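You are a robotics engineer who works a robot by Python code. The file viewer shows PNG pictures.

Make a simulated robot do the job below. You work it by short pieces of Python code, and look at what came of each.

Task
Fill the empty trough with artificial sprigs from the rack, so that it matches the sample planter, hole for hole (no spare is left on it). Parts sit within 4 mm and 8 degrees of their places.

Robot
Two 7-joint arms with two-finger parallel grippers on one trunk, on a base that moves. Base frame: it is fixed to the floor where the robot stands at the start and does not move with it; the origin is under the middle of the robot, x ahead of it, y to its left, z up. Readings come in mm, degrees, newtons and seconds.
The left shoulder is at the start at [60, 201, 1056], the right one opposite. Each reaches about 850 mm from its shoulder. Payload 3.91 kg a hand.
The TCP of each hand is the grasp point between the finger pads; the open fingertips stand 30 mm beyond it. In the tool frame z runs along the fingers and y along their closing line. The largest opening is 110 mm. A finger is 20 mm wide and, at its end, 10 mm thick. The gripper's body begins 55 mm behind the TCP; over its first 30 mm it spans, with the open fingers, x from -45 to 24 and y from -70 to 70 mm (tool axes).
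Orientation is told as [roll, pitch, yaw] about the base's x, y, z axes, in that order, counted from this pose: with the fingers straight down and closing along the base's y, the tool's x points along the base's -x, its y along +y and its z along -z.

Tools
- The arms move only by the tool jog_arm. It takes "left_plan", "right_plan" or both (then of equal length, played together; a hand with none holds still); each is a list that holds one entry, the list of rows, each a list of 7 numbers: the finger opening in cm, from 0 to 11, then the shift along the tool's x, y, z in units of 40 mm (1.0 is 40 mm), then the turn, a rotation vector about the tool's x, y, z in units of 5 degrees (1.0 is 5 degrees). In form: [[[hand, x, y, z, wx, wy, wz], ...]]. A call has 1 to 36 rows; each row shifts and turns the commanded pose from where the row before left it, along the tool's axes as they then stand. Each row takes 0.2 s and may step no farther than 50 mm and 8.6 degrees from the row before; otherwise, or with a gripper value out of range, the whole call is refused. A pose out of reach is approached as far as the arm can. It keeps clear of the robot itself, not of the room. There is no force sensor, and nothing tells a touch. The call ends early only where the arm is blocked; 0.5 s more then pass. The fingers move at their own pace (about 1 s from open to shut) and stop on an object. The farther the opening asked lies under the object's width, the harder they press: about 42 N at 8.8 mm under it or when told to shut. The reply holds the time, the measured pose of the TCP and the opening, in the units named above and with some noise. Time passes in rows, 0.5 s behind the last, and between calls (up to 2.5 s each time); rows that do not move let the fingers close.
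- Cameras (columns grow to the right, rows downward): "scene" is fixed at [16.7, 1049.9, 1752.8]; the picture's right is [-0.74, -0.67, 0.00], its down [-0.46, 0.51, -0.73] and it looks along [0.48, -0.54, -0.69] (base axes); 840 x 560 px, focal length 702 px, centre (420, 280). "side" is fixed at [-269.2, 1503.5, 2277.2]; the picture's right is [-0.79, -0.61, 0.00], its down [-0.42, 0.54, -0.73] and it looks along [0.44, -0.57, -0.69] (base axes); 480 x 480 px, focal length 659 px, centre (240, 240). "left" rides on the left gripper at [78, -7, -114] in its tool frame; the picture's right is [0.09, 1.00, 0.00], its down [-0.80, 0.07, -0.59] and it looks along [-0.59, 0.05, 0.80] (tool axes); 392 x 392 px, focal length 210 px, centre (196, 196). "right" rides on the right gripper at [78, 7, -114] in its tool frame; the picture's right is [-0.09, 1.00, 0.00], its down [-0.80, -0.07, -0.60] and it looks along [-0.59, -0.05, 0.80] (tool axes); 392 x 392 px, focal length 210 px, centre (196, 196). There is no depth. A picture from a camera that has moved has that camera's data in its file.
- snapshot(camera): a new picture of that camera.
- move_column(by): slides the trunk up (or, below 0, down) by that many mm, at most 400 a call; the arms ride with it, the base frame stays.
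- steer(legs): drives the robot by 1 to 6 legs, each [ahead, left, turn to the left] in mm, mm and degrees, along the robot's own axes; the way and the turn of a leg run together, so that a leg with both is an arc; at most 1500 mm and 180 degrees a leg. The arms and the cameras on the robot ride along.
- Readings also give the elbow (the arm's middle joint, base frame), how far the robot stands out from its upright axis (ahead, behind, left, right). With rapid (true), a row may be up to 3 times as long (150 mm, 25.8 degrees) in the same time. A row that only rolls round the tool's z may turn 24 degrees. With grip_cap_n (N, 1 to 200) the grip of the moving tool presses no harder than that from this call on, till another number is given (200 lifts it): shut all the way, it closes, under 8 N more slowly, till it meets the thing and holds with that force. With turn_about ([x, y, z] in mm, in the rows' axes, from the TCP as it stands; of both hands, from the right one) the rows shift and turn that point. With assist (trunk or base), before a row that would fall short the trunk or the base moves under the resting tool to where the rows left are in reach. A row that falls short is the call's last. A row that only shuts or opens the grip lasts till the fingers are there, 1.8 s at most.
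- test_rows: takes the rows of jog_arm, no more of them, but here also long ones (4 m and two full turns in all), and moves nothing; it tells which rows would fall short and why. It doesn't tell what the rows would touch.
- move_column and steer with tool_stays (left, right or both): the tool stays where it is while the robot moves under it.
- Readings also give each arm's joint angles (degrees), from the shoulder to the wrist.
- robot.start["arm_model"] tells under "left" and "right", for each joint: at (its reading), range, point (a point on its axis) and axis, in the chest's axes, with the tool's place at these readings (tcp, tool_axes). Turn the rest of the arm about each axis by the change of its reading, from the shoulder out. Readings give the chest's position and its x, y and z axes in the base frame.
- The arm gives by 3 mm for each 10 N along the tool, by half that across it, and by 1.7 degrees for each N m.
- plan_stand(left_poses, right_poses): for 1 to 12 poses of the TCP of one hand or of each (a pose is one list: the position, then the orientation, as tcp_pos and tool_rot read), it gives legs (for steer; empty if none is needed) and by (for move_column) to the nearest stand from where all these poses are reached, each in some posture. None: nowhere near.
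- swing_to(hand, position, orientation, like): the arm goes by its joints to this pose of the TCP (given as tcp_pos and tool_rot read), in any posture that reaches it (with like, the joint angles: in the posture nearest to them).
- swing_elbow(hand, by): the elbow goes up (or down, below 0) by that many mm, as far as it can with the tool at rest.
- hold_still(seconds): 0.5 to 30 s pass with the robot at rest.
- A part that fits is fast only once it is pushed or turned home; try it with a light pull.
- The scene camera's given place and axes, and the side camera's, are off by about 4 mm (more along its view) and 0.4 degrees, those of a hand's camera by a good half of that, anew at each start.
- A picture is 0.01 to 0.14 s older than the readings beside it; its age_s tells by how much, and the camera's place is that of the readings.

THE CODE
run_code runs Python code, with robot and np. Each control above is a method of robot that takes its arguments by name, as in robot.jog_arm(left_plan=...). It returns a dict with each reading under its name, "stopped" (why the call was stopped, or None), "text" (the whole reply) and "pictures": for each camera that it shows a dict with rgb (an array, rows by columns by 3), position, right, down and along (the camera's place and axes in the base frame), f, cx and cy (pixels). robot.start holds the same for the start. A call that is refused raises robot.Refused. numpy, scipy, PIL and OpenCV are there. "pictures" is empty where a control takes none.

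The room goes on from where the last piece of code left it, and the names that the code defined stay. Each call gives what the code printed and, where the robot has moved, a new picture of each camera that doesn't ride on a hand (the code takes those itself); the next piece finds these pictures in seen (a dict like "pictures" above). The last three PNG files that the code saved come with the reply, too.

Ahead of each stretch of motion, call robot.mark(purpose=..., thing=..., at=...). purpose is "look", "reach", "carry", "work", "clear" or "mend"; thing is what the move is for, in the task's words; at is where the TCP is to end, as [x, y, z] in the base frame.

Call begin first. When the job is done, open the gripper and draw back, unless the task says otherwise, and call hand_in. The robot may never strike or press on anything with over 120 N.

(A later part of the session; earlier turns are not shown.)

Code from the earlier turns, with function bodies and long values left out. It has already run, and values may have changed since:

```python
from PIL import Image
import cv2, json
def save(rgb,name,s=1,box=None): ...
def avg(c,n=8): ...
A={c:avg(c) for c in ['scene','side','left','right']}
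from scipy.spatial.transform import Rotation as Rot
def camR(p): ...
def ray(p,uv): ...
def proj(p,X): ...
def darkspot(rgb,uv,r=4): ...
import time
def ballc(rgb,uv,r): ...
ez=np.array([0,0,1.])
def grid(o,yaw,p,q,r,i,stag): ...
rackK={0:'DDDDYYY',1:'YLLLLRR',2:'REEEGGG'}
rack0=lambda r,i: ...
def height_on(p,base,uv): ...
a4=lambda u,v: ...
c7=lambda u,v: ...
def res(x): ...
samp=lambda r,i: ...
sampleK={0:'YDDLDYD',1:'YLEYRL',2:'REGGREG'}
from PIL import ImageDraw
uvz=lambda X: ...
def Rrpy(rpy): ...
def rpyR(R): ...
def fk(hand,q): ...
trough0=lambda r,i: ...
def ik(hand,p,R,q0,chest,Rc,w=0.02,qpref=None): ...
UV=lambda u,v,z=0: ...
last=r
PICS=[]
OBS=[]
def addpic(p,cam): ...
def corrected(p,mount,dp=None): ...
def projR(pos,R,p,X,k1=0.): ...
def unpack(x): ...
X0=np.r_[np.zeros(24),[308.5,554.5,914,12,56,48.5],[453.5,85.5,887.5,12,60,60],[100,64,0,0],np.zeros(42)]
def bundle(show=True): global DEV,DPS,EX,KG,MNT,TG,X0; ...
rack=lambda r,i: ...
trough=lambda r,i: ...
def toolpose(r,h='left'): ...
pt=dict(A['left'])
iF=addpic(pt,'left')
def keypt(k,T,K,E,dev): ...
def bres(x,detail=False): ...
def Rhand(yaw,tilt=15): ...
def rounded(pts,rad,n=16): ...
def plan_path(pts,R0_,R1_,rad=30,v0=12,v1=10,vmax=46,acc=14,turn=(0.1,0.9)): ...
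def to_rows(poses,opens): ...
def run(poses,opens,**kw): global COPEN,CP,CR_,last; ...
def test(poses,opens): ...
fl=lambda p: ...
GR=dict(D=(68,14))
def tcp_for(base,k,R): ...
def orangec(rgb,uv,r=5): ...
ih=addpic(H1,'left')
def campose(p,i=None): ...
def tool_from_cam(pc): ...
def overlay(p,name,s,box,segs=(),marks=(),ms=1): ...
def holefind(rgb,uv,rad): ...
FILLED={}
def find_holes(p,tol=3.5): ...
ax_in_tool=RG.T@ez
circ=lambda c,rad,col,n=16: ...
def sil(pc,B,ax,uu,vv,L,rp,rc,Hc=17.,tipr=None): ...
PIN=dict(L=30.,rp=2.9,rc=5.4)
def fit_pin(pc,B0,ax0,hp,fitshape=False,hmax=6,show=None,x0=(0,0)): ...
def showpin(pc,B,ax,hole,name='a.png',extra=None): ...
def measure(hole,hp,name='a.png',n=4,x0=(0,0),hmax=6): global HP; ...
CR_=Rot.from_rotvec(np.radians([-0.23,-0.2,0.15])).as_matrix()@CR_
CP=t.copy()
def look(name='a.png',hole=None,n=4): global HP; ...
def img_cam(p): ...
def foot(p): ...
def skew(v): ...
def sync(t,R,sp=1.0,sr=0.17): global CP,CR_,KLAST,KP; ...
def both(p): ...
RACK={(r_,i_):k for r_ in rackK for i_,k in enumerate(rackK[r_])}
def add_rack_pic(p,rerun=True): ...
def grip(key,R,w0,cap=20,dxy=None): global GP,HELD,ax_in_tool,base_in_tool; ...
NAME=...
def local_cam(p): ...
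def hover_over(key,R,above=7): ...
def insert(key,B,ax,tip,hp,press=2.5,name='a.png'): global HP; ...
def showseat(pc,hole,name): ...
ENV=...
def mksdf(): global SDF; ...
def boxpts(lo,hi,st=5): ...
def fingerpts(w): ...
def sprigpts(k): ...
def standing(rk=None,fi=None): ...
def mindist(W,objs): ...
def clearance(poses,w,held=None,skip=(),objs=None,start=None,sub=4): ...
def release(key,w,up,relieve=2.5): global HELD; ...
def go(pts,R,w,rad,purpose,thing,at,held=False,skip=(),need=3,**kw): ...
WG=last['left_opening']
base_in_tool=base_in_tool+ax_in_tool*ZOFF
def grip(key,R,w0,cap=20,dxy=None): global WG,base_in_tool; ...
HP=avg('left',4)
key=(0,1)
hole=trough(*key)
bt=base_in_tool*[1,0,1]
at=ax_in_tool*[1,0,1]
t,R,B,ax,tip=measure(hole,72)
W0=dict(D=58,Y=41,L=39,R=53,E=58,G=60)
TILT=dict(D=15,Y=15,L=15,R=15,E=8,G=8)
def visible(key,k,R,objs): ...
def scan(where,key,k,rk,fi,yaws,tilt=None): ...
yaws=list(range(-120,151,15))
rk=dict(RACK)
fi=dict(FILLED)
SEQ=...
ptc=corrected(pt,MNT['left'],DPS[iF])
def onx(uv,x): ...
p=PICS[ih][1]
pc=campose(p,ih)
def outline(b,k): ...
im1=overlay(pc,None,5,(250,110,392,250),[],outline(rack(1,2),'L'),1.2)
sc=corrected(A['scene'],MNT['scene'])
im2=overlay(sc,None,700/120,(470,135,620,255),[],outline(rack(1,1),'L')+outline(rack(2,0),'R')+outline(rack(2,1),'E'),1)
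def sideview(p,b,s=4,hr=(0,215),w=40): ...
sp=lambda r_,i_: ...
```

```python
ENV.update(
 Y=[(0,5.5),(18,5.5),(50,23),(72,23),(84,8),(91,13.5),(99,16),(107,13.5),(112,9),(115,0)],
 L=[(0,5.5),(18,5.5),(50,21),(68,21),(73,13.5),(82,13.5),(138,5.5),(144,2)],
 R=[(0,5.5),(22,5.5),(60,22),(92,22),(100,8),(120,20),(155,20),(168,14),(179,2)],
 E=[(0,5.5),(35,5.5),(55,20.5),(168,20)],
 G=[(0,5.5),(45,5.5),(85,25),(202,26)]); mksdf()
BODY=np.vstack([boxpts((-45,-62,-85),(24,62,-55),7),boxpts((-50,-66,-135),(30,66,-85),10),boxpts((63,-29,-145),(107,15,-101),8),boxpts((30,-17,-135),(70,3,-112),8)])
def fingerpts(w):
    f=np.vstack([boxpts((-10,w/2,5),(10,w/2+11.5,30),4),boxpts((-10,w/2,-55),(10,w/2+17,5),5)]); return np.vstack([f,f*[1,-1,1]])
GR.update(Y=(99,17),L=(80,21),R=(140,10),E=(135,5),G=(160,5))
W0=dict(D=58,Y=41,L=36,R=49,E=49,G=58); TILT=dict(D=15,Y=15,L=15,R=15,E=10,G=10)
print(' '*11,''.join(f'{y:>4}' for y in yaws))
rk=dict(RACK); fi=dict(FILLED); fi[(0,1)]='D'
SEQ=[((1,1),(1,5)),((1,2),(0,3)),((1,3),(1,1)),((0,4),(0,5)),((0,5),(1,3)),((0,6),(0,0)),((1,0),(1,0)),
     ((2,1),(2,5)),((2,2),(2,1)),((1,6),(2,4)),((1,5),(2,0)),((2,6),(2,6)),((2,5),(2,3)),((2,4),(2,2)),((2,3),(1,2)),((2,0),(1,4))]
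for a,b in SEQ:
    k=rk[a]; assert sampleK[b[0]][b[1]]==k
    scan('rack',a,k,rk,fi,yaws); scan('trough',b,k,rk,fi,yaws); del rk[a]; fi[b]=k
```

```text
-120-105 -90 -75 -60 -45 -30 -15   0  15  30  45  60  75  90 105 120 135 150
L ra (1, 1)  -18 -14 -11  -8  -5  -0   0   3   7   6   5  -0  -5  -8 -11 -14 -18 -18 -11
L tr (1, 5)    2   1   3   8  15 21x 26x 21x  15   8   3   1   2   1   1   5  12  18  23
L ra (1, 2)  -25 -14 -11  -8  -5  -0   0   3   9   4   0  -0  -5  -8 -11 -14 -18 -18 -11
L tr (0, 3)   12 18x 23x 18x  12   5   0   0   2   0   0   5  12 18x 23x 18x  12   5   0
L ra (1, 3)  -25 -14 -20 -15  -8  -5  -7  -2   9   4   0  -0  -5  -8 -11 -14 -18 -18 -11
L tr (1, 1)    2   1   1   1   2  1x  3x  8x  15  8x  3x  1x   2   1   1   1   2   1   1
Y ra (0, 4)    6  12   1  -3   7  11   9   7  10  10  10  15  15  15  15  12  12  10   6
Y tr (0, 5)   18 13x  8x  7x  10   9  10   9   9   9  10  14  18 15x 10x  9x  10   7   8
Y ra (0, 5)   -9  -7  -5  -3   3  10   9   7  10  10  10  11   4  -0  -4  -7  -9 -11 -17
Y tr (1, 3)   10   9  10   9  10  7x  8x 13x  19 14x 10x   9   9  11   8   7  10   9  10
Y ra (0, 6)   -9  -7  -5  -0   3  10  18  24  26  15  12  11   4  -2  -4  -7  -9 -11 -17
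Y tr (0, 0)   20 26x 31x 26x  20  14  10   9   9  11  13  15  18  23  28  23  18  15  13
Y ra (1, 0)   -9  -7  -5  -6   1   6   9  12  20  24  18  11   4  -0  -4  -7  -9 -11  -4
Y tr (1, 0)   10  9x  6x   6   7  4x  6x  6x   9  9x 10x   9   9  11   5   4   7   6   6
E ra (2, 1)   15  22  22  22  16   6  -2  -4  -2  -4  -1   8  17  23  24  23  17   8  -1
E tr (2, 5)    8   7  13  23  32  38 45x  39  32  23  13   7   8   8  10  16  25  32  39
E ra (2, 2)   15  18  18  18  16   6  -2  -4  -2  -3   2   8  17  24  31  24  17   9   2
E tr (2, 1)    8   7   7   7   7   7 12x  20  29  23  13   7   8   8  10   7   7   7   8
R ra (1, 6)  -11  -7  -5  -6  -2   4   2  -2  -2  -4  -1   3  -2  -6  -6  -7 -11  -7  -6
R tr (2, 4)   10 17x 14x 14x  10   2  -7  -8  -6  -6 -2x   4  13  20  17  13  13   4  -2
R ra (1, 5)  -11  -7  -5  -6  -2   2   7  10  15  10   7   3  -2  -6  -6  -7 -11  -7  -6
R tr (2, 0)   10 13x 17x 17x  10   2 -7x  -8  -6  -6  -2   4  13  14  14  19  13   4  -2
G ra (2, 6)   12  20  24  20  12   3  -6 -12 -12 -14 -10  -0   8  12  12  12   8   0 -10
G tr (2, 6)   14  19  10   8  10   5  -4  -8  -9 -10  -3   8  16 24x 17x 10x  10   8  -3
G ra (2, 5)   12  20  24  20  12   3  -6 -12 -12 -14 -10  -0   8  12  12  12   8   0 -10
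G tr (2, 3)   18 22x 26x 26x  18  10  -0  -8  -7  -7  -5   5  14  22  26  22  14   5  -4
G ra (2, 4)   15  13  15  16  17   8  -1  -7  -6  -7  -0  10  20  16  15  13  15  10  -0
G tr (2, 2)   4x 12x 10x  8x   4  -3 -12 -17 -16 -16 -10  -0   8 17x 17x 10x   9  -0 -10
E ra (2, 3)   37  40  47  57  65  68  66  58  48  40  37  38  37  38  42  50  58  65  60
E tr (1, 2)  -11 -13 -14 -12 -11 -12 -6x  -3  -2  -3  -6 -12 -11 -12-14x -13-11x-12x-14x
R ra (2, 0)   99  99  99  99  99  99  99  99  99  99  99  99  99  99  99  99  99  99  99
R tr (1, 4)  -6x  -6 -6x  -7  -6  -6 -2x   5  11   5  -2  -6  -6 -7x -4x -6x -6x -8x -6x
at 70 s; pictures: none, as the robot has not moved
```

```python
def best_path(p1,R1,w,held,skip=(),lift_min=0,keep0=0,keep1=12,want=9,v0=12,v1=8,zmin=None,umin=370,umax=650):
    """shortest rounded lift-travel-lower path that keeps clear of the standing sprigs"""
    hd=(HELD,base_in_tool,ax_in_tool) if held else None; p0=CP.copy()
    c0=clearance([(p0+ez*60,CR_)],w,hd,skip); c1=clearance([(p1,R1)],w,hd,skip,start=(p1+ez*60,R1))
    need={n:min(want,c0[n][0]-.7,c1[n][0]-.7) for n in c0}
    a,b=uvz(p0),uvz(p1); cand=[]
    for h0 in np.arange(lift_min,lift_min+261,20):
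        for h1 in np.arange(keep1+10,262,20):
            A_=p0+ez*h0; B_=p1+ez*h1
            if abs(A_[2]-B_[2])>90 or (zmin and min(A_[2],B_[2])<zmin): continue
            for du in (None,-60,-110,60,110):
                pts=[p0]+([A_] if h0>0 else [])
                if du is not None:
                    sg=np.sign(b[1]-a[1]); u0=np.clip(a[0]+du,umin,umax); u1=np.clip(b[0]+du,umin,umax)
                    pts+=[UV(u0,a[1]+sg*25,A_[2]+0.1*(B_[2]-A_[2])),UV(u1,b[1]-sg*25,B_[2]-0.1*(B_[2]-A_[2]))]
                pts+=[B_,p1]
                rad=([max(min(h0-keep0,70),2)] if h0>0 else [])+([55,55] if du is not None else [])+[min(h1-keep1,70)]
                L=np.linalg.norm(np.diff(rounded(pts,rad),axis=0),axis=1).sum()+(25 if du is not None else 0)
                cand.append((L,pts,rad,h0,h1,du))
    cand.sort(key=lambda c:c[0])
    for L,pts,rad,h0,h1,du in cand[:900]:
        ps=plan_path(pts,CR_,R1,rad=rad,v0=v0,v1=v1,turn=(min((h0*0.8+10)/L,.4),1-min((h1*0.8+5)/L,.4)))
        if len(ps)>36: continue
        c=clearance(ps,w,hd,skip,sub=1)
        if any(c[n][0]<need[n] for n in c): continue
        c=clearance(ps,w,hd,skip,sub=5)
        if any(c[n][0]<need[n] for n in c): continue
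        tx=test(ps,w)
        if 'every row' not in tx: print('reach:',tx[:150]); continue
        print(f'path {L:.0f} mm up {h0} down {h1} du {du} rows {len(ps)}',c); return ps
    raise RuntimeError('no path')
def reach(key,yaw,above=None,tilt=None,name='b.png'):
    global RP,HP
    k=RACK[key]; RP=Rhand(yaw,TILT[k] if tilt is None else tilt); g=tcp_for(rack(*key),k,RP)
    hov=g+ez*(above if above is not None else 35)
    ps=best_path(hov,RP,W0[k],False,v0=16,keep1=5,want=10)
    robot.mark(purpose='reach',thing=NAME[k]+' in the rack',at=fl(g))
    run(ps,W0[k])
    HP=avg('left',4); sync(*both(HP)); i=add_rack_pic(HP); pc=campose(HP,i); t,R=tool_from_cam(pc); print('tool-cmd',t-CP,'K',KG[:4])
    mk=circ(rack(*key),5.5,(255,0,0))+[(rack(*key)+ez*h,(255,255,0)) for h in range(0,int(ENV[k][-1][0]),10)]
    overlay(pc,name,3,(0,0,392,245),[],mk,1.5)
    return t
release((0,1),58,36)
t=reach((1,1),0,above=30)
```

```text
t=71.5 rows=4 meas-cmd [-1.05  0.99 -0.41] rot [-0.09 -0.33  0.13] open 58.2 q [12, -37, -56, 113, -25, 66, -68] 
path 584 mm up 20 down 95 du None rows 15 {'fingers': (6.7, ('rack', 1, 1, 'L')), 'body': (32.0, ('rack', 2, 2, 'E'))}
t=75.7 rows=15 meas-cmd [-0.12 -0.17  0.69] rot [-0.12  0.08 -0.03] open 36.1 q [11, 28, 12, 86, -43, 64, 73] 
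[]
tool-cmd [-2.14 -0.57 -0.39] K [457.82  87.95 885.13  12.2 ]
at 76 s; pictures: scene, side, b.png
```

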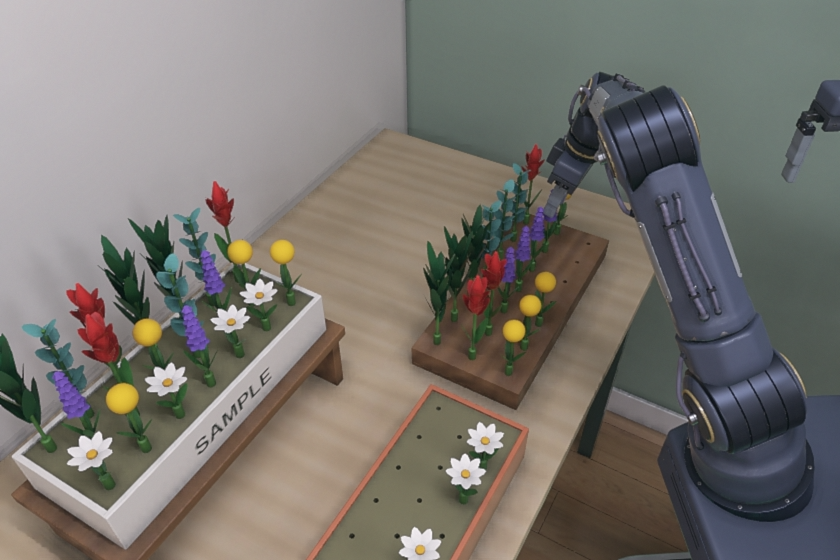

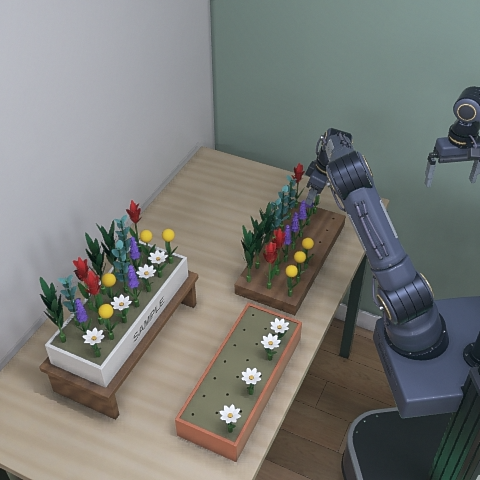

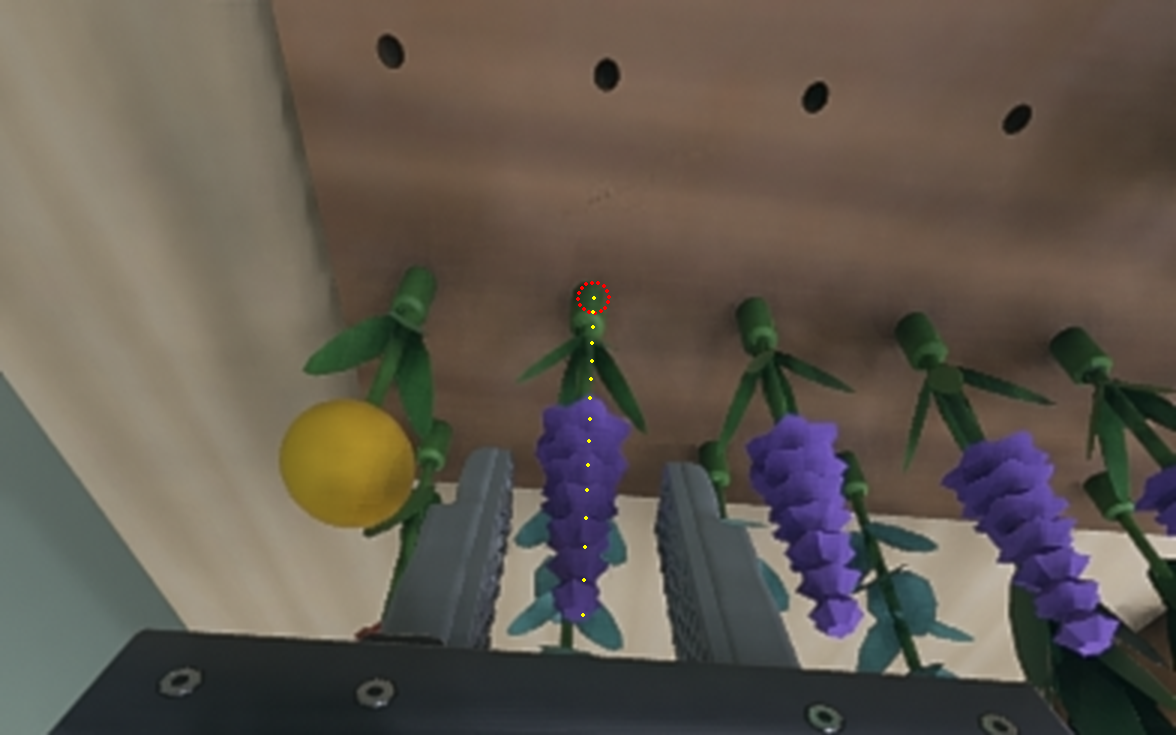

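```python
pc=campose(HP)
for i_ in range(4):
    uv=proj(pc,rack(0,i_)); c,ar=darkspot(HP['rgb'],uv,9); print(uv,c-uv)
print(last['text'])
print(HP['position'],toolpose(last)[0]+toolpose(last)[1]@np.array([78,-7,-114.]))
```

```text
[132.13  19.79] [-1.74 -2.72]
[204.19  27.32] [-1.85 -2.47]
[273.95  34.62] [-2.02 -2.22]
[341.54  41.68] [-2.36 -1.93]
time_s: 75.7
left_tcp_pos: [500.3, 158.4, 1016.1]
left_tool_rot: [-0.1, -14.9, 12.0]
left_opening: 36.1
left_joint angles: [10.6, 27.9, 11.7, 86.0, -42.8, 63.7, 72.9]
left_elbow: [276.0, 383.9, 1329.0]
right_tcp_pos: [129.9, 103.3, 1227.3]
right_tool_rot: [-0.1, 0.1, -44.5]
right_opening: 110.2
right_joint angles: [-60.1, 19.6, -8.0, 78.4, -9.6, 98.2, 52.1]
right_elbow: [-179.6, 62.9, 1389.0]
left joints allow a turn about the tool's z of: [260.0, -140.0]
trunk travel left (down, up): [-500.0, 90.0]
robot x, y, heading: [-111.1, 298.1, -44.5]
stands out: [585.0, 287.0, 400.0, 296.0]
chest position: [-106.0, 300.2, 1056.0]
chest axes: [[0.7133, -0.7008, -0.0016], [0.7008, 0.7133, -0.0007], [0.0016, -0.0006, 1.0]]
[ 396.9  129.4 1105.1] [ 399.31  129.98 1106.22]
at 76 s; pictures: none, as the robot has not moved
```

```python
CAM_P=np.array([78,-7,-114.])
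def fuse(p,free=True):
    q=dict(p); R1=camR(p).T@camR(pt); t1=p['position']-R1@CAM_P; t2,R2=toolpose(last)
    ts=[t1,t2]+([CP] if free else []); Rs=[R1,R2]+([CR_] if free else [])
    t=np.mean(ts,0); R=Rot.from_matrix(Rs).mean().as_matrix(); M=camR(pt)@R.T
    q.update(position=t+R@CAM_P,right=M[0],down=M[1],along=M[2]); return q
PICS.pop(); X0=X0[:82+6*len(PICS)]
i=add_rack_pic(fuse(HP)); t,R=tool_from_cam(campose(PICS[i][1],i)); print('tool-cmd',t-CP,'K',KG[:4],EX[:2],MNT['left'],DPS[i])
def reach(key,yaw,above=30,tilt=None,name='b.png'):
    global RP,HP
    k=RACK[key]; RP=Rhand(yaw,TILT[k] if tilt is None else tilt); g=tcp_for(rack(*key),k,RP)
    hov=g+ez*above
    ps=best_path(hov,RP,W0[k],False,v0=16,keep1=5,want=10)
    robot.mark(purpose='reach',thing=NAME[k]+' in the rack',at=fl(g))
    run(ps,W0[k])
    HP=avg('left',4); sync(*both(HP)); i=add_rack_pic(fuse(HP)); pc=campose(PICS[i][1],i); t,R=tool_from_cam(pc); print('tool-cmd',t-CP,'K',KG[:4])
    mk=circ(rack(*key),5.5,(255,0,0))+[(rack(*key)+ez*h,(255,255,0)) for h in range(0,int(ENV[k][-1][0]),10)]
    overlay(pc,name,2.5,(0,0,392,245),[],mk,1.5)
    return t
def measure(hole,hp,name='a.png',n=4,x0=(0,0),hmax=6):
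    global HP
    HP=avg('left',n); pc,hs,dp=img_cam(fuse(HP)); t,R=tool_from_cam(pc)
    B,ax,x,rms,lv=fit_pin(pc,t+R@(base_in_tool*[1,0,1]),R@(ax_in_tool*[1,0,1]),hp,x0=x0,hmax=hmax)
    tip=B-ax*PIN['L']
    print(f'holes {len(hs)} dp',dp[:3],'fit',x,round(rms,3),lv,'tip-hole',tip-hole,'foot-hole',B-hole,'tilt',np.degrees(ax[:2]),'tool-cmd',t-CP)
    showpin(pc,B,ax,hole,name)
    return t,R,B,ax,tip
def showpin(pc,B,ax,hole,name='a.png'):
    mk=circ(B,PIN['rc'],(255,0,0))+circ(B-ax*(PIN['L']-PIN['rp']),PIN['rp'],(255,0,255),10)+circ(hole,3.5,(255,255,255))
    c=proj(pc,B-ax*12).astype(int); box=(c[0]-20,c[1]-24,c[0]+20,c[1]+24)
    im1=overlay(pc,None,10,box,[],mk,1.2); full=Image.fromarray(np.clip(pc['rgb'][0:245],0,255).astype(np.uint8)).resize((768,480),Image.LANCZOS)
    Image.fromarray(np.hstack([np.array(im1),np.array(full)])).save(name)
def carry(key,yaw,tilt=None,above=7):
    global hole,t,R,B,ax,tip
    R1=Rhand(yaw,TILT[HELD] if tilt is None else tilt); hole=trough(*key); hv=hover_over(key,R1,above)
    off=-(R1@base_in_tool)[2]
    ps=best_path(hv,R1,WG,True,lift_min=55,keep0=34,keep1=12,v0=10,v1=7,zmin=917+9+PIN['L']+off)
    robot.mark(purpose='carry',thing=NAME[HELD],at=fl(hv-ez*(PIN['L']+above)))
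    run(ps,0)
    t,R,B,ax,tip=measure(hole,GR[HELD][0]); sync(*both(HP))
grip((1,1),RP,W0['L'],dxy=-(t-CP)*[.5,.5,0])
save(GP['rgb'][:245],'b.png',2.5)
```

```text
[((0, 0), None, [-1.4, -0.2]), ((0, 1), None, [-1.9, -0.0]), ((0, 2), None, [-2.4, 0.2])]
tool-cmd [-1.02  0.72  0.61] K [458.38  87.6  884.2   12.17] [99.11 63.83] [ 0.54  1.63  0.3   0.23 -0.04 -0.23] [-0.37  0.75  0.5  -0.03 -0.01 -0.04]
t=78.4 rows=3 meas-cmd [-0.63 -0.73 -0.59] rot [-0.14  0.18 -0.03] open 21.8 q [11, 30, 10, 88, -44, 59, 75] 
base in tool [20.42  0.78 97.94]
at 78 s; pictures: scene, side, b.png
```

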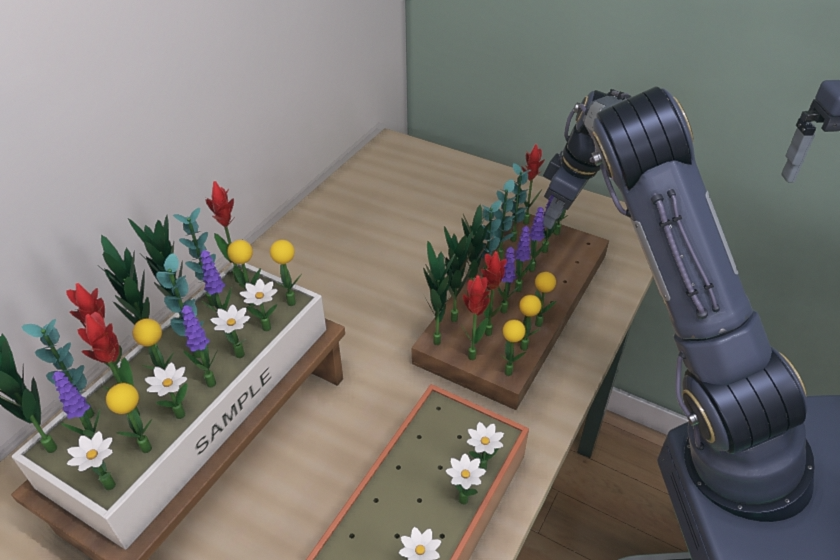

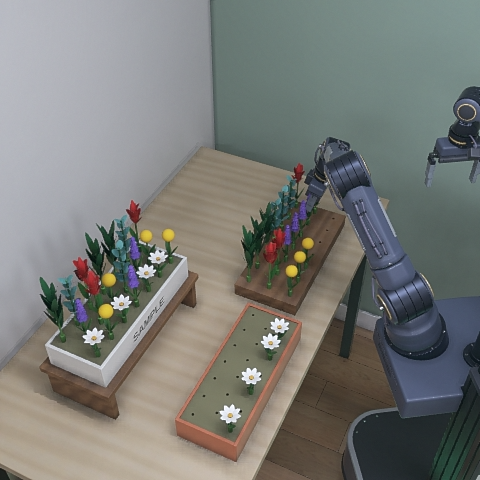

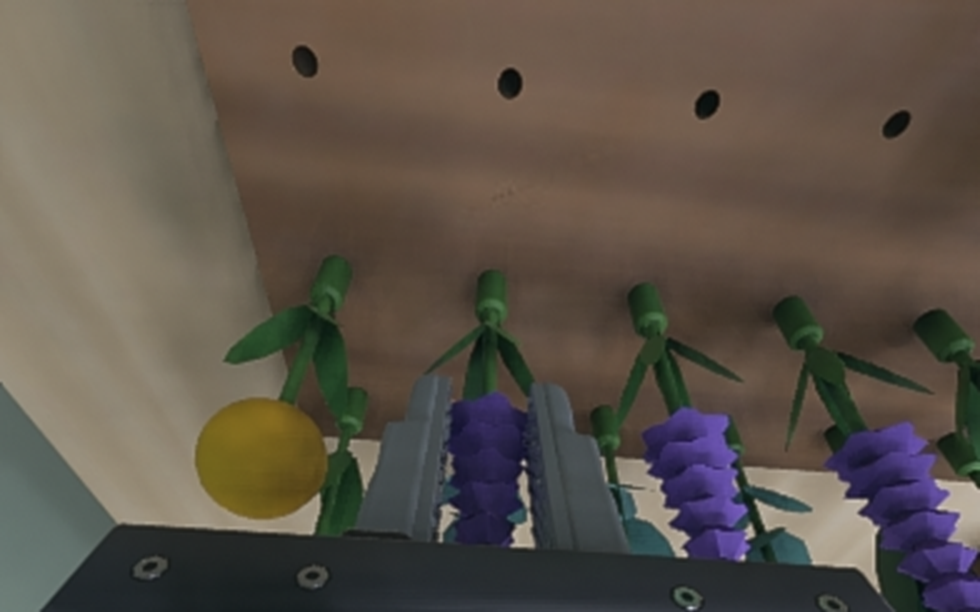

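```python
key=(1,5); carry(key,0)
```

```text
path 1029 mm up 235 down 102 du None rows 25 {'fingers': (13.8, ('rack', 1, 0, 'Y')), 'body': (16.5, ('rack', 1, 2, 'L')), 'sprig': (9.9, ('rack', 1, 6, 'R'))}
t=84.4 rows=25 meas-cmd [-0.37  0.22 -0.97] rot [-0.05 -0.22  0.07] open 21.8 q [-11, -40, -89, 75, -33, 70, -34] 
holes 8 dp [-0.12  0.18 -0.17] fit [ 1.52 -0.46] 0.01 [0.01 0.18] tip-hole [2.28 0.29 6.59] foot-hole [ 1.6   0.28 35.08] tilt [-1.37 -0.02] tool-cmd [-0.23  0.25 -0.44]
at 84 s; pictures: scene, side, a.png
```

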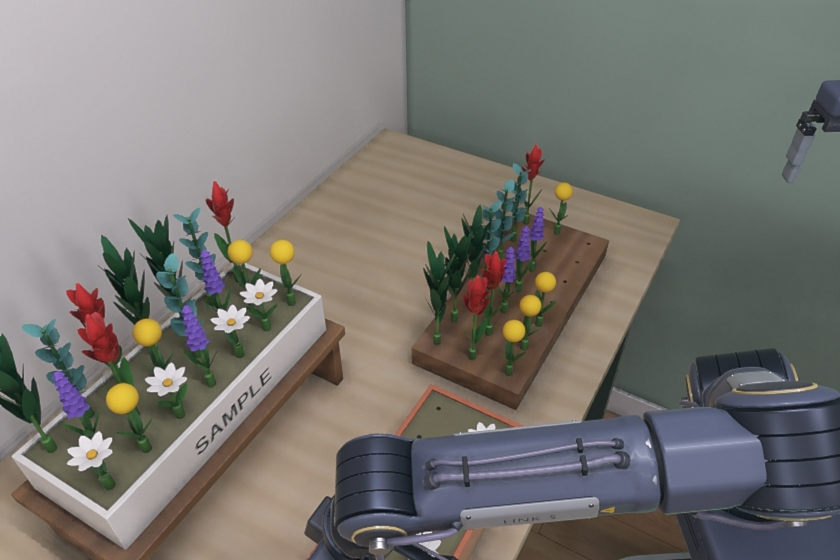

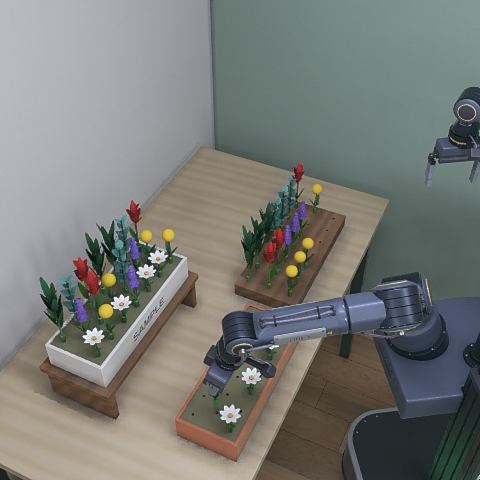

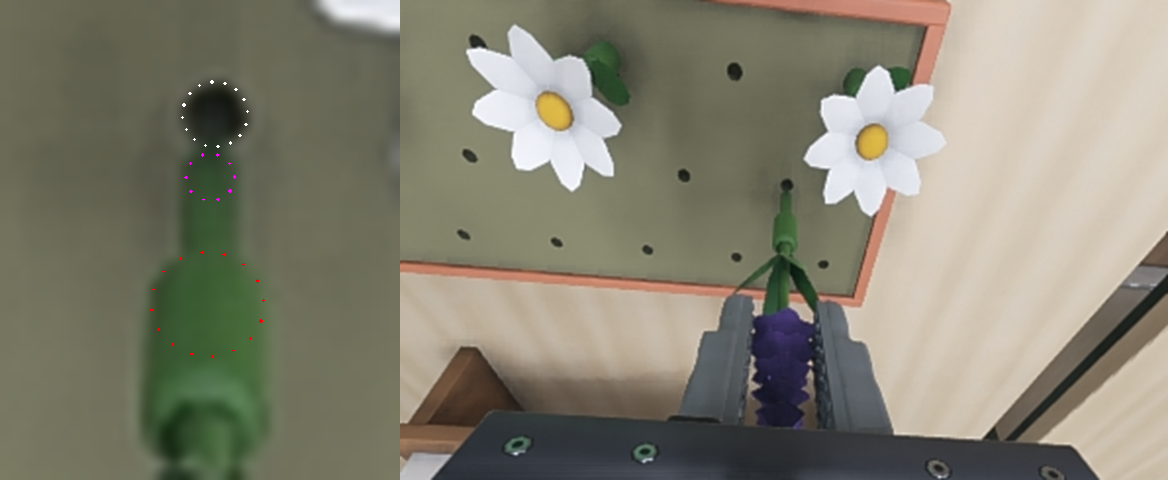

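```python
def keypt(k,T,K,E,dev):
    if k[0]=='F': return np.array([k[1],k[2]*(56.75+E[3]),30.])
    if k[0]=='T': return grid(T[:3],np.radians(T[3]),56,49,k[1],k[2],True)
    b=grid(K[:3],np.radians(K[3]),60,K[5],k[1],k[2],False)
    if k[0]=='K': return b
    if k[0]=='H': return b+ez*(E[0] if rackK[k[1]][k[2]]=='Y' else E[1])+np.r_[dev[k[1],k[2]],0]
def add_rack_pic(p,rerun=True):
    i=addpic(p,'left'); pc=campose(p); a=p['rgb']; got=[]
    for r_ in range(3):
        for i_ in range(7):
            k=RACK.get((r_,i_))
            if k not in(None,'Y'): continue
            X=keypt(('H',r_,i_),TG,KG,EX,DEV) if k=='Y' else rack(r_,i_)
            z=(X-pc['position'])@pc['along']
            if z<50: continue
            uv=proj(pc,X); s=p['f']/z; off=np.hypot(uv[0]-196,uv[1]-196)
            rad=(21 if k else 6)*s*(1.0+0.6*off/200)
            if not(rad<uv[0]<390-rad and rad<uv[1]<212-rad*0.7): continue
            try:
                if k=='Y':
                    if off>90: continue
                    c,dia=ballc(a,uv,int(rad)); sg=.8
                    if abs(dia/s-32)>2.5: continue
                else:
                    r2=int(3.5*s*1.4+2); c,ar=darkspot(a,uv,r2); sg=.3
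                    x,y=int(c[0]),int(c[1]); w=a[y-r2:y+r2+1,x-r2:x+r2+1]
                    ring=np.concatenate([w[0],w[-1],w[:,0],w[:,-1]])
                    if a[y,x].mean()>0.65*ring.mean() or (ring[:,0]-ring[:,1]).min()<7: continue
            except Exception as e: continue
            if np.linalg.norm(c-uv)<4.5:
                OBS.append((i,('K' if k is None else 'H',r_,i_),c,sg)); got.append(((r_,i_),k,(c-uv).round(1).tolist()))
    print(got)
    if rerun: bundle(False)
    return i
def seat(key,press=2.0,name='c.png'):
    fz,e=insert(key,B,ax,tip,GR[HELD][0],press=press,name=name)
    assert abs(fz)<2.5 and e>0.3,(fz,e)
t,R,B,ax,tip=measure(hole,300)
seat(key)
release(key,W0['L'],80)
t=reach((1,2),0); print(KG)
```

```text
holes 8 dp [-0.1   0.18 -0.14] fit [ 1.66 -0.51] 0.01 [0.01 0.18] tip-hole [2.03 0.29 6.57] foot-hole [ 1.75  0.27 35.07] tilt [-0.57 -0.04] tool-cmd [-0.15  0.26 -0.32]
t=86.2 rows=7 meas-cmd [-1.72  0.43  2.43] rot [ 0.07 -0.27 -0.11] open 21.8 q [-12, -42, -92, 78, -35, 65, -33] 
seated? holes 5 tool-cmd [-0.21  0.65  1.75] foot-hole (no slip) [-0.91  1.34  0.08]
t=88.4 rows=6 meas-cmd [-0.62 -1.67  0.63] rot [ 0.05 -0.18 -0.01] open 35.9 q [-9, -37, -86, 69, -31, 76, -35] 
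path 750 mm up 0 down 95 du None rows 19 {'fingers': (6.2, ('trough', 1, 5, 'L')), 'body': (32.0, ('rack', 2, 3, 'E'))}
t=93.1 rows=19 meas-cmd [ 0.13 -0.54 -1.19] rot [ 0.14 -0.18  0.03] open 35.9 q [11, 20, 4, 96, -40, 57, 68] 
[((0, 1), None, [-0.5, -0.9]), ((0, 2), None, [-0.7, -0.7]), ((0, 3), None, [-0.8, -0.3]), ((1, 1), None, [-0.1, 1.1])]
tool-cmd [ 0.38  0.18 -0.33] K [458.36  87.43 883.94  12.12]
[458.36  87.43 883.94  12.12  60.    63.43]
at 93 s; pictures: scene, side, a.png, c.png, b.png
```

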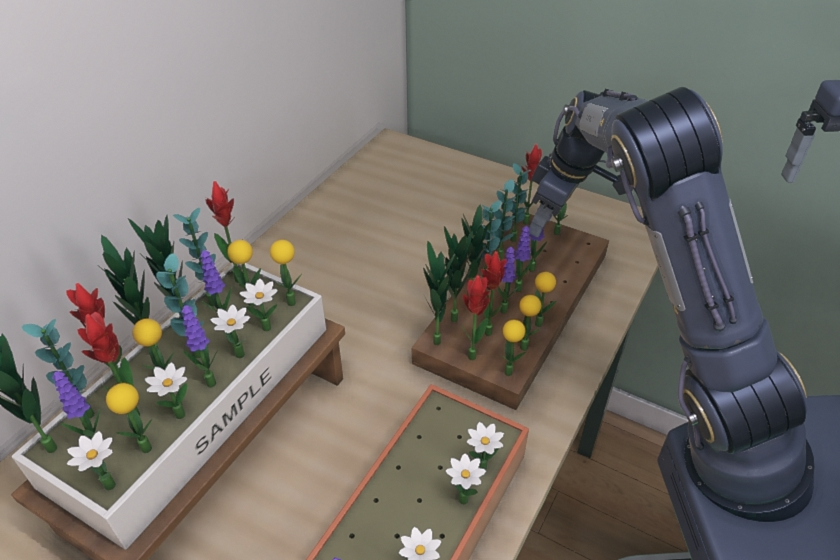

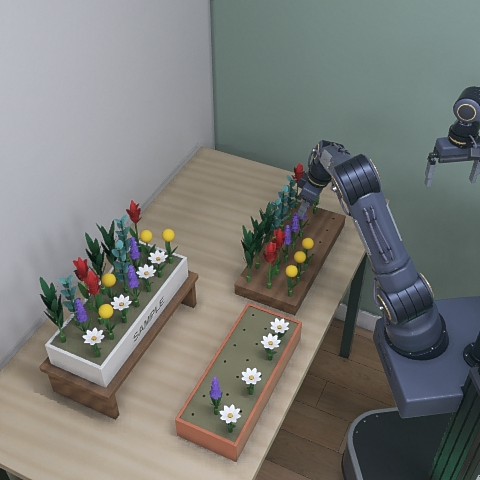

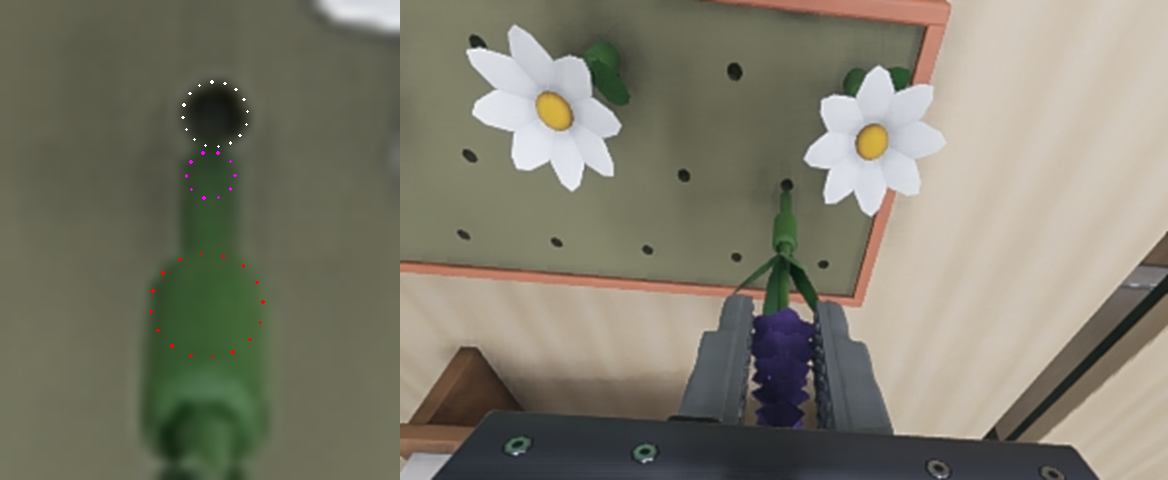

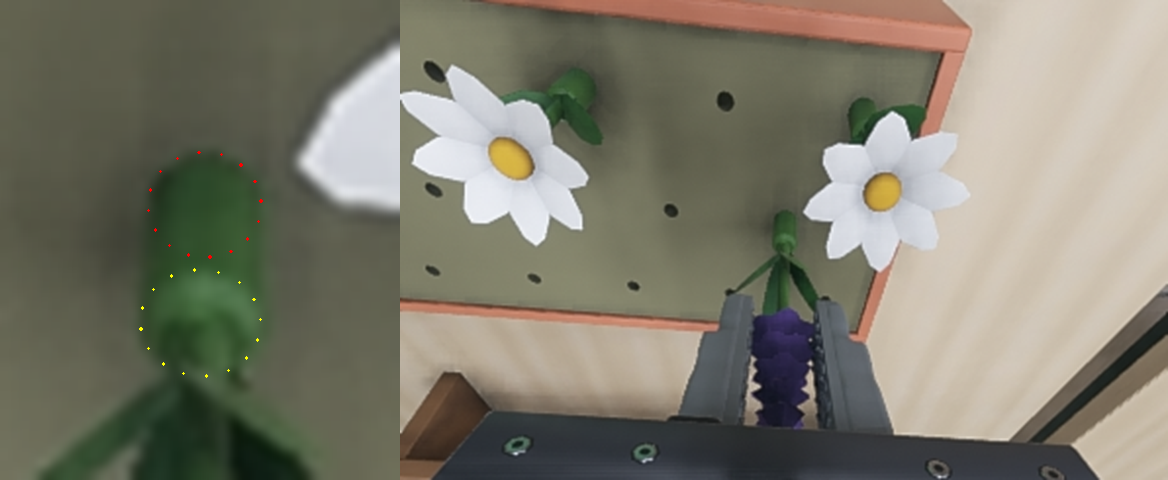

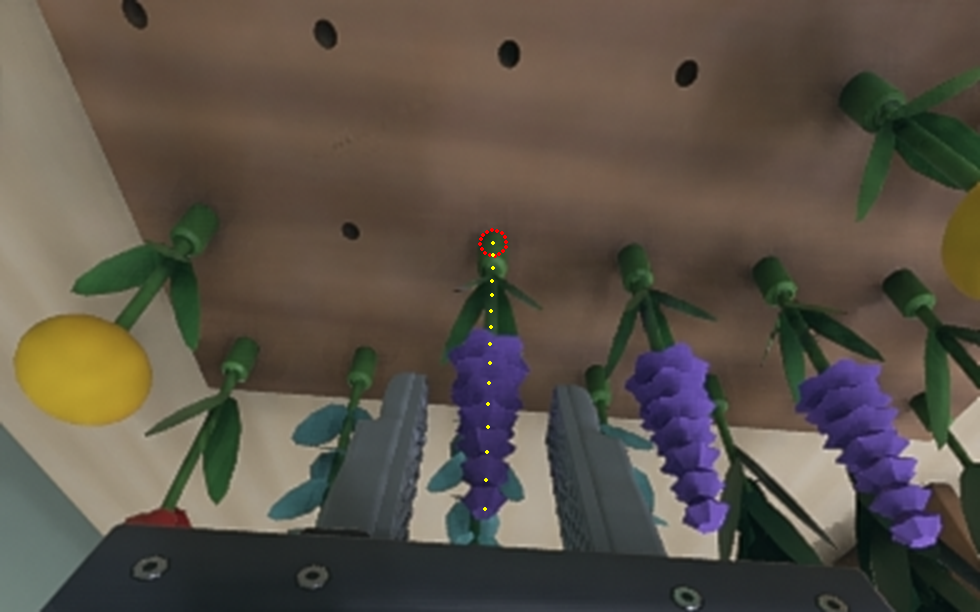

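```python
def quick_ok(ps,parts,objs,need):
    Pp=np.array([p for p,_ in ps]); Rr=np.array([R_ for _,R_ in ps])
    for n,P_ in parts.items():
        W=(np.einsum('nij,mj->nmi',Rr,P_)+Pp[:,None]).reshape(-1,3)
        for nm,b,k in objs:
            d=W-b; m=(np.abs(d[:,0])<40)&(np.abs(d[:,1])<40)&(d[:,2]<ENV[k][-1][0]+15)
            if m.any():
                d=d[m]
                if SDF[k][np.clip(d[:,2].round().astype(int),0,399),np.hypot(d[:,0],d[:,1]).round().astype(int)].min()<need[n]-0.8: return False
    return True
def best_path(p1,R1,w,held,skip=(),lift_min=0,keep0=0,keep1=12,want=9,v0=12,v1=8,zmin=None,umin=375,umax=670):
    hd=(HELD,base_in_tool,ax_in_tool) if held else None; p0=CP.copy()
    c0=clearance([(p0+ez*60,CR_)],w,hd,skip,sub=12); c1=clearance([(p1,R1)],w,hd,skip,start=(p1+ez*90,R1),sub=18)
    need={n:min(want,c0[n][0]-.7,c1[n][0]-.7) for n in c0}
    parts={'fingers':fingerpts(w)[::7]}
    if held:
        e1=np.cross([0,1,0],ax_in_tool); e1/=np.linalg.norm(e1); parts['sprig']=base_in_tool+sprigpts(HELD)[::3]@np.array([e1,np.cross(ax_in_tool,e1),ax_in_tool])
    parts['body']=BODY[::9]
    objs=[o for o in standing() if o[0] not in skip]
    a,b=uvz(p0),uvz(p1); cand=[]; sg=np.sign(b[1]-a[1]); dv=abs(b[1]-a[1])
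    for h0 in np.arange(lift_min,lift_min+241,20):
        for h1 in np.arange(keep1+10,242,20):
            A_=p0+ez*h0; B_=p1+ez*h1
            if abs(A_[2]-B_[2])>90 or (zmin and min(A_[2],B_[2])<zmin): continue
            for d0 in (None,-60,-115,65,125):
              for d1 in (None,-65,-115,65,115):
                if dv<90 and d0 and d1: continue
                pts=[p0]+([A_] if h0>0 else []); rad=[max(min(h0-keep0,70),2)] if h0>0 else []
                if d0: pts.append(UV(np.clip(a[0]+d0,umin,umax),a[1]+sg*30,A_[2]+0.15*(B_[2]-A_[2]))); rad.append(60)
                if d1: pts.append(UV(np.clip(b[0]+d1,umin,umax),b[1]-sg*30,B_[2]-0.15*(B_[2]-A_[2]))); rad.append(60)
                pts+=[B_,p1]; rad.append(min(h1-keep1,70))
                L=np.linalg.norm(np.diff(rounded(pts,rad,5),axis=0),axis=1).sum()
                cand.append((L+20*(bool(d0)+bool(d1)),L,pts,rad,h0,h1,(d0,d1)))
    cand.sort(key=lambda c:c[0]); nt=0
    for _,L,pts,rad,h0,h1,du in cand[:2500]:
        ps=plan_path(pts,CR_,R1,rad=rad,v0=v0,v1=v1,turn=(min((h0*0.8+10)/L,.35),1-min((h1*0.8+5)/L,.35)))
        if len(ps)>36 or not quick_ok(ps,parts,objs,need): continue
        c=clearance(ps,w,hd,skip,sub=5)
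        if any(c[n][0]<need[n] for n in c): continue
        tx=test(ps,w)
        if 'every row' not in tx:
            nt+=1
            if nt<3: print('reach:',tx[:200])
            continue
        print(f'path {L:.0f} mm up {h0} down {h1} du {du} rows {len(ps)}',c); return ps
    raise RuntimeError('no path')
HPV=dict(D=72,Y=200,L=250,R=200,E=200,G=200)
def carry(key,yaw,tilt=None,above=7):
    global hole,t,R,B,ax,tip
    R1=Rhand(yaw,TILT[HELD] if tilt is None else tilt); hole=trough(*key); hv=hover_over(key,R1,above)
    off=-(R1@base_in_tool)[2]
    ps=best_path(hv,R1,WG,True,lift_min=55,keep0=34,keep1=12,v0=10,v1=7,zmin=917+9+PIN['L']+off)
    robot.mark(purpose='carry',thing=NAME[HELD],at=fl(hv-ez*(PIN['L']+above)))
    run(ps,0)
    t,R,B,ax,tip=measure(hole,HPV[HELD]); sync(*both(HP))
t0=time.time()
grip((1,2),RP,W0['L'],dxy=-(t-CP)*[.5,.5,0])
key=(0,3); carry(key,60); print(time.time()-t0)
```

```text
t=95.7 rows=3 meas-cmd [ 1.12 -0.05  0.78] rot [0.05 0.22 0.13] open 22.0 q [11, 22, 3, 97, -40, 54, 69] 
base in tool [20.76 -0.2  98.58]
path 744 mm up 75 down 102 du (-115, None) rows 19 {'fingers': (16.9, ('rack', 1, 3, 'L')), 'body': (16.7, ('rack', 1, 3, 'L')), 'sprig': (12.0, ('trough', 0, 1, 'D'))}
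t=100.6 rows=19 meas-cmd [-0.06  0.8   2.44] rot [-0.03 -0.09 -0.03] open 21.9 q [14, -36, -54, 110, -51, 66, 58] 
holes 6 dp [-0.5   0.68  0.41] fit [-0.48 -1.43] 0.019 [0.   0.17] tip-hole [0.86 0.07 8.97] foot-hole [ 0.69  0.06 37.47] tilt [-0.34 -0.  ] tool-cmd [-0.62  0.69  1.96]
15.101045608520508
at 101 s; pictures: scene, side, a.png
```

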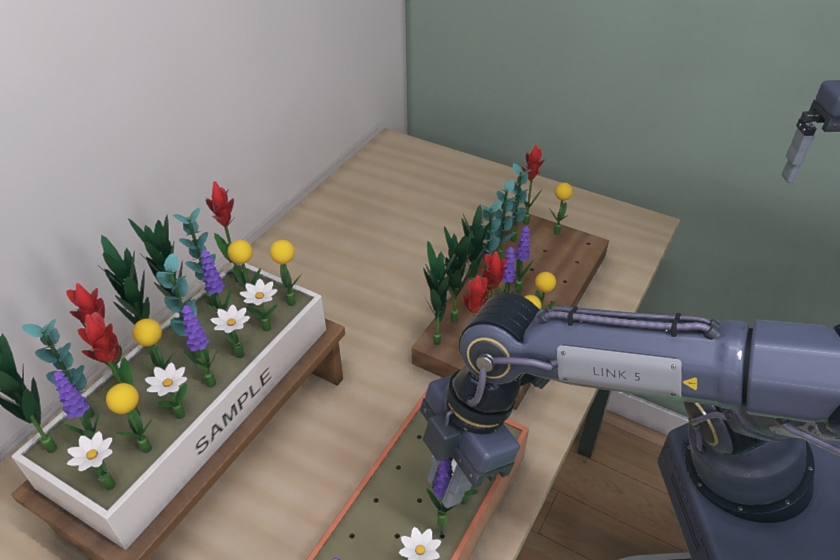

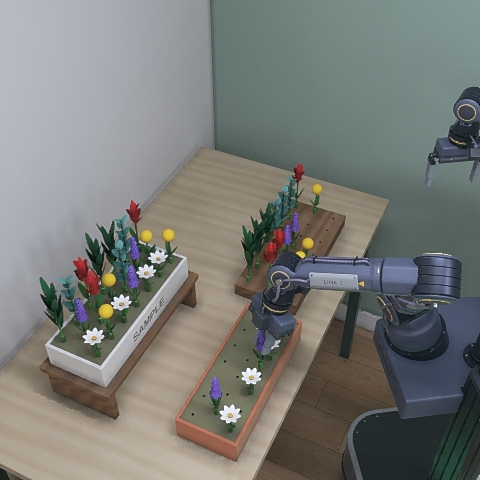

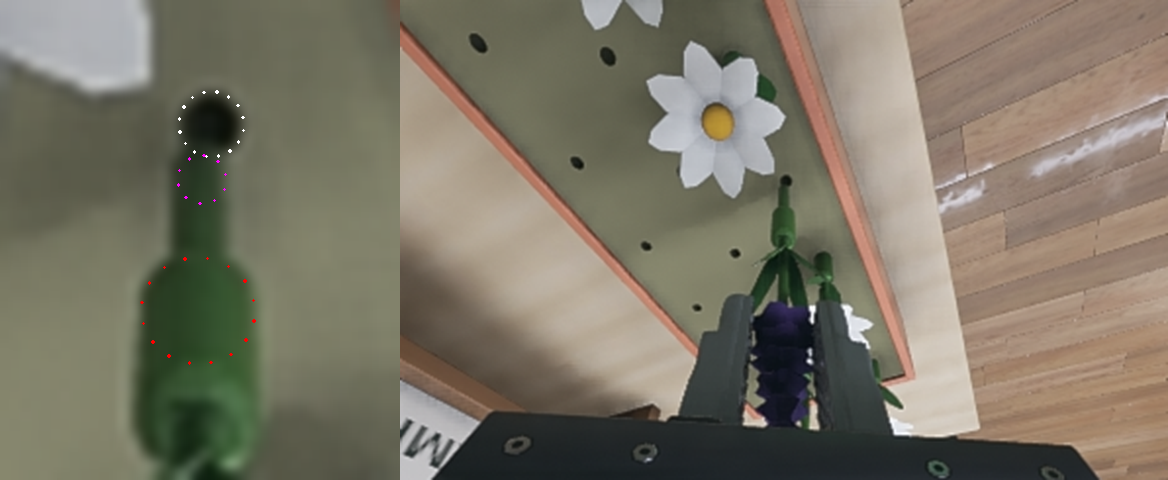

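```python
seat(key)
release(key,W0['L'],80)
t=reach((1,3),0)
grip((1,3),RP,W0['L'],dxy=-(t-CP)*[.5,.5,0])
key=(1,1); carry(key,0)
```

```text
t=102.3 rows=7 meas-cmd [-0.2   0.41  6.05] rot [ 0.68 -0.13  0.02] open 21.9 q [11, -35, -61, 114, -54, 59, 61] 
seated? holes 4 tool-cmd [-0.85  0.29  5.56] foot-hole (no slip) [-0.86  1.28  2.12]
t=104.4 rows=6 meas-cmd [1.1  2.11 0.85] rot [-0.24 -0.03 -0.13] open 36.1 q [16, -36, -48, 104, -48, 74, 55] 
path 553 mm up 0 down 95 du (None, None) rows 14 {'fingers': (6.7, ('rack', 1, 3, 'L')), 'body': (13.1, ('rack', 2, 4, 'G'))}
t=107.6 rows=14 meas-cmd [ 1.13 -0.3  -0.72] rot [ 0.21 -0.06  0.05] open 36.1 q [-2, 13, -18, 103, -32, 52, 57] 
[((0, 3), None, [-0.7, -0.4]), ((1, 1), None, [0.3, -0.5]), ((1, 2), None, [-0.3, -0.1])]
tool-cmd [ 0.79 -0.11  0.15] K [458.48  87.34 883.62  12.12]
t=110.2 rows=3 meas-cmd [0.31 0.31 0.89] rot [ 0.23 -0.16  0.15] open 22.2 q [-1, 16, -19, 106, -34, 46, 59] 
base in tool [20.78 -0.22 98.5 ]
path 600 mm up 115 down 62 du (-115, None) rows 16 {'fingers': (16.7, ('rack', 1, 4, 'L')), 'body': (13.7, ('rack', 2, 4, 'G')), 'sprig': (9.0, ('rack', 0, 6, 'Y'))}
t=113.9 rows=16 meas-cmd [0.43 0.69 0.48] rot [-0.05 -0.22 -0.03] open 22.2 q [-9, -50, -51, 111, -57, 75, 17] 
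holes 5 dp [ 1.07  0.14 -0.41] fit [ 0.01 -1.02] 0.014 [0.01 0.17] tip-hole [ 1.62 -0.71  6.87] foot-hole [ 1.6  -0.58 35.37] tilt [-0.05  0.26] tool-cmd [ 1.14  0.42 -0.13]
at 114 s; pictures: scene, side, c.png, b.png, a.png
```

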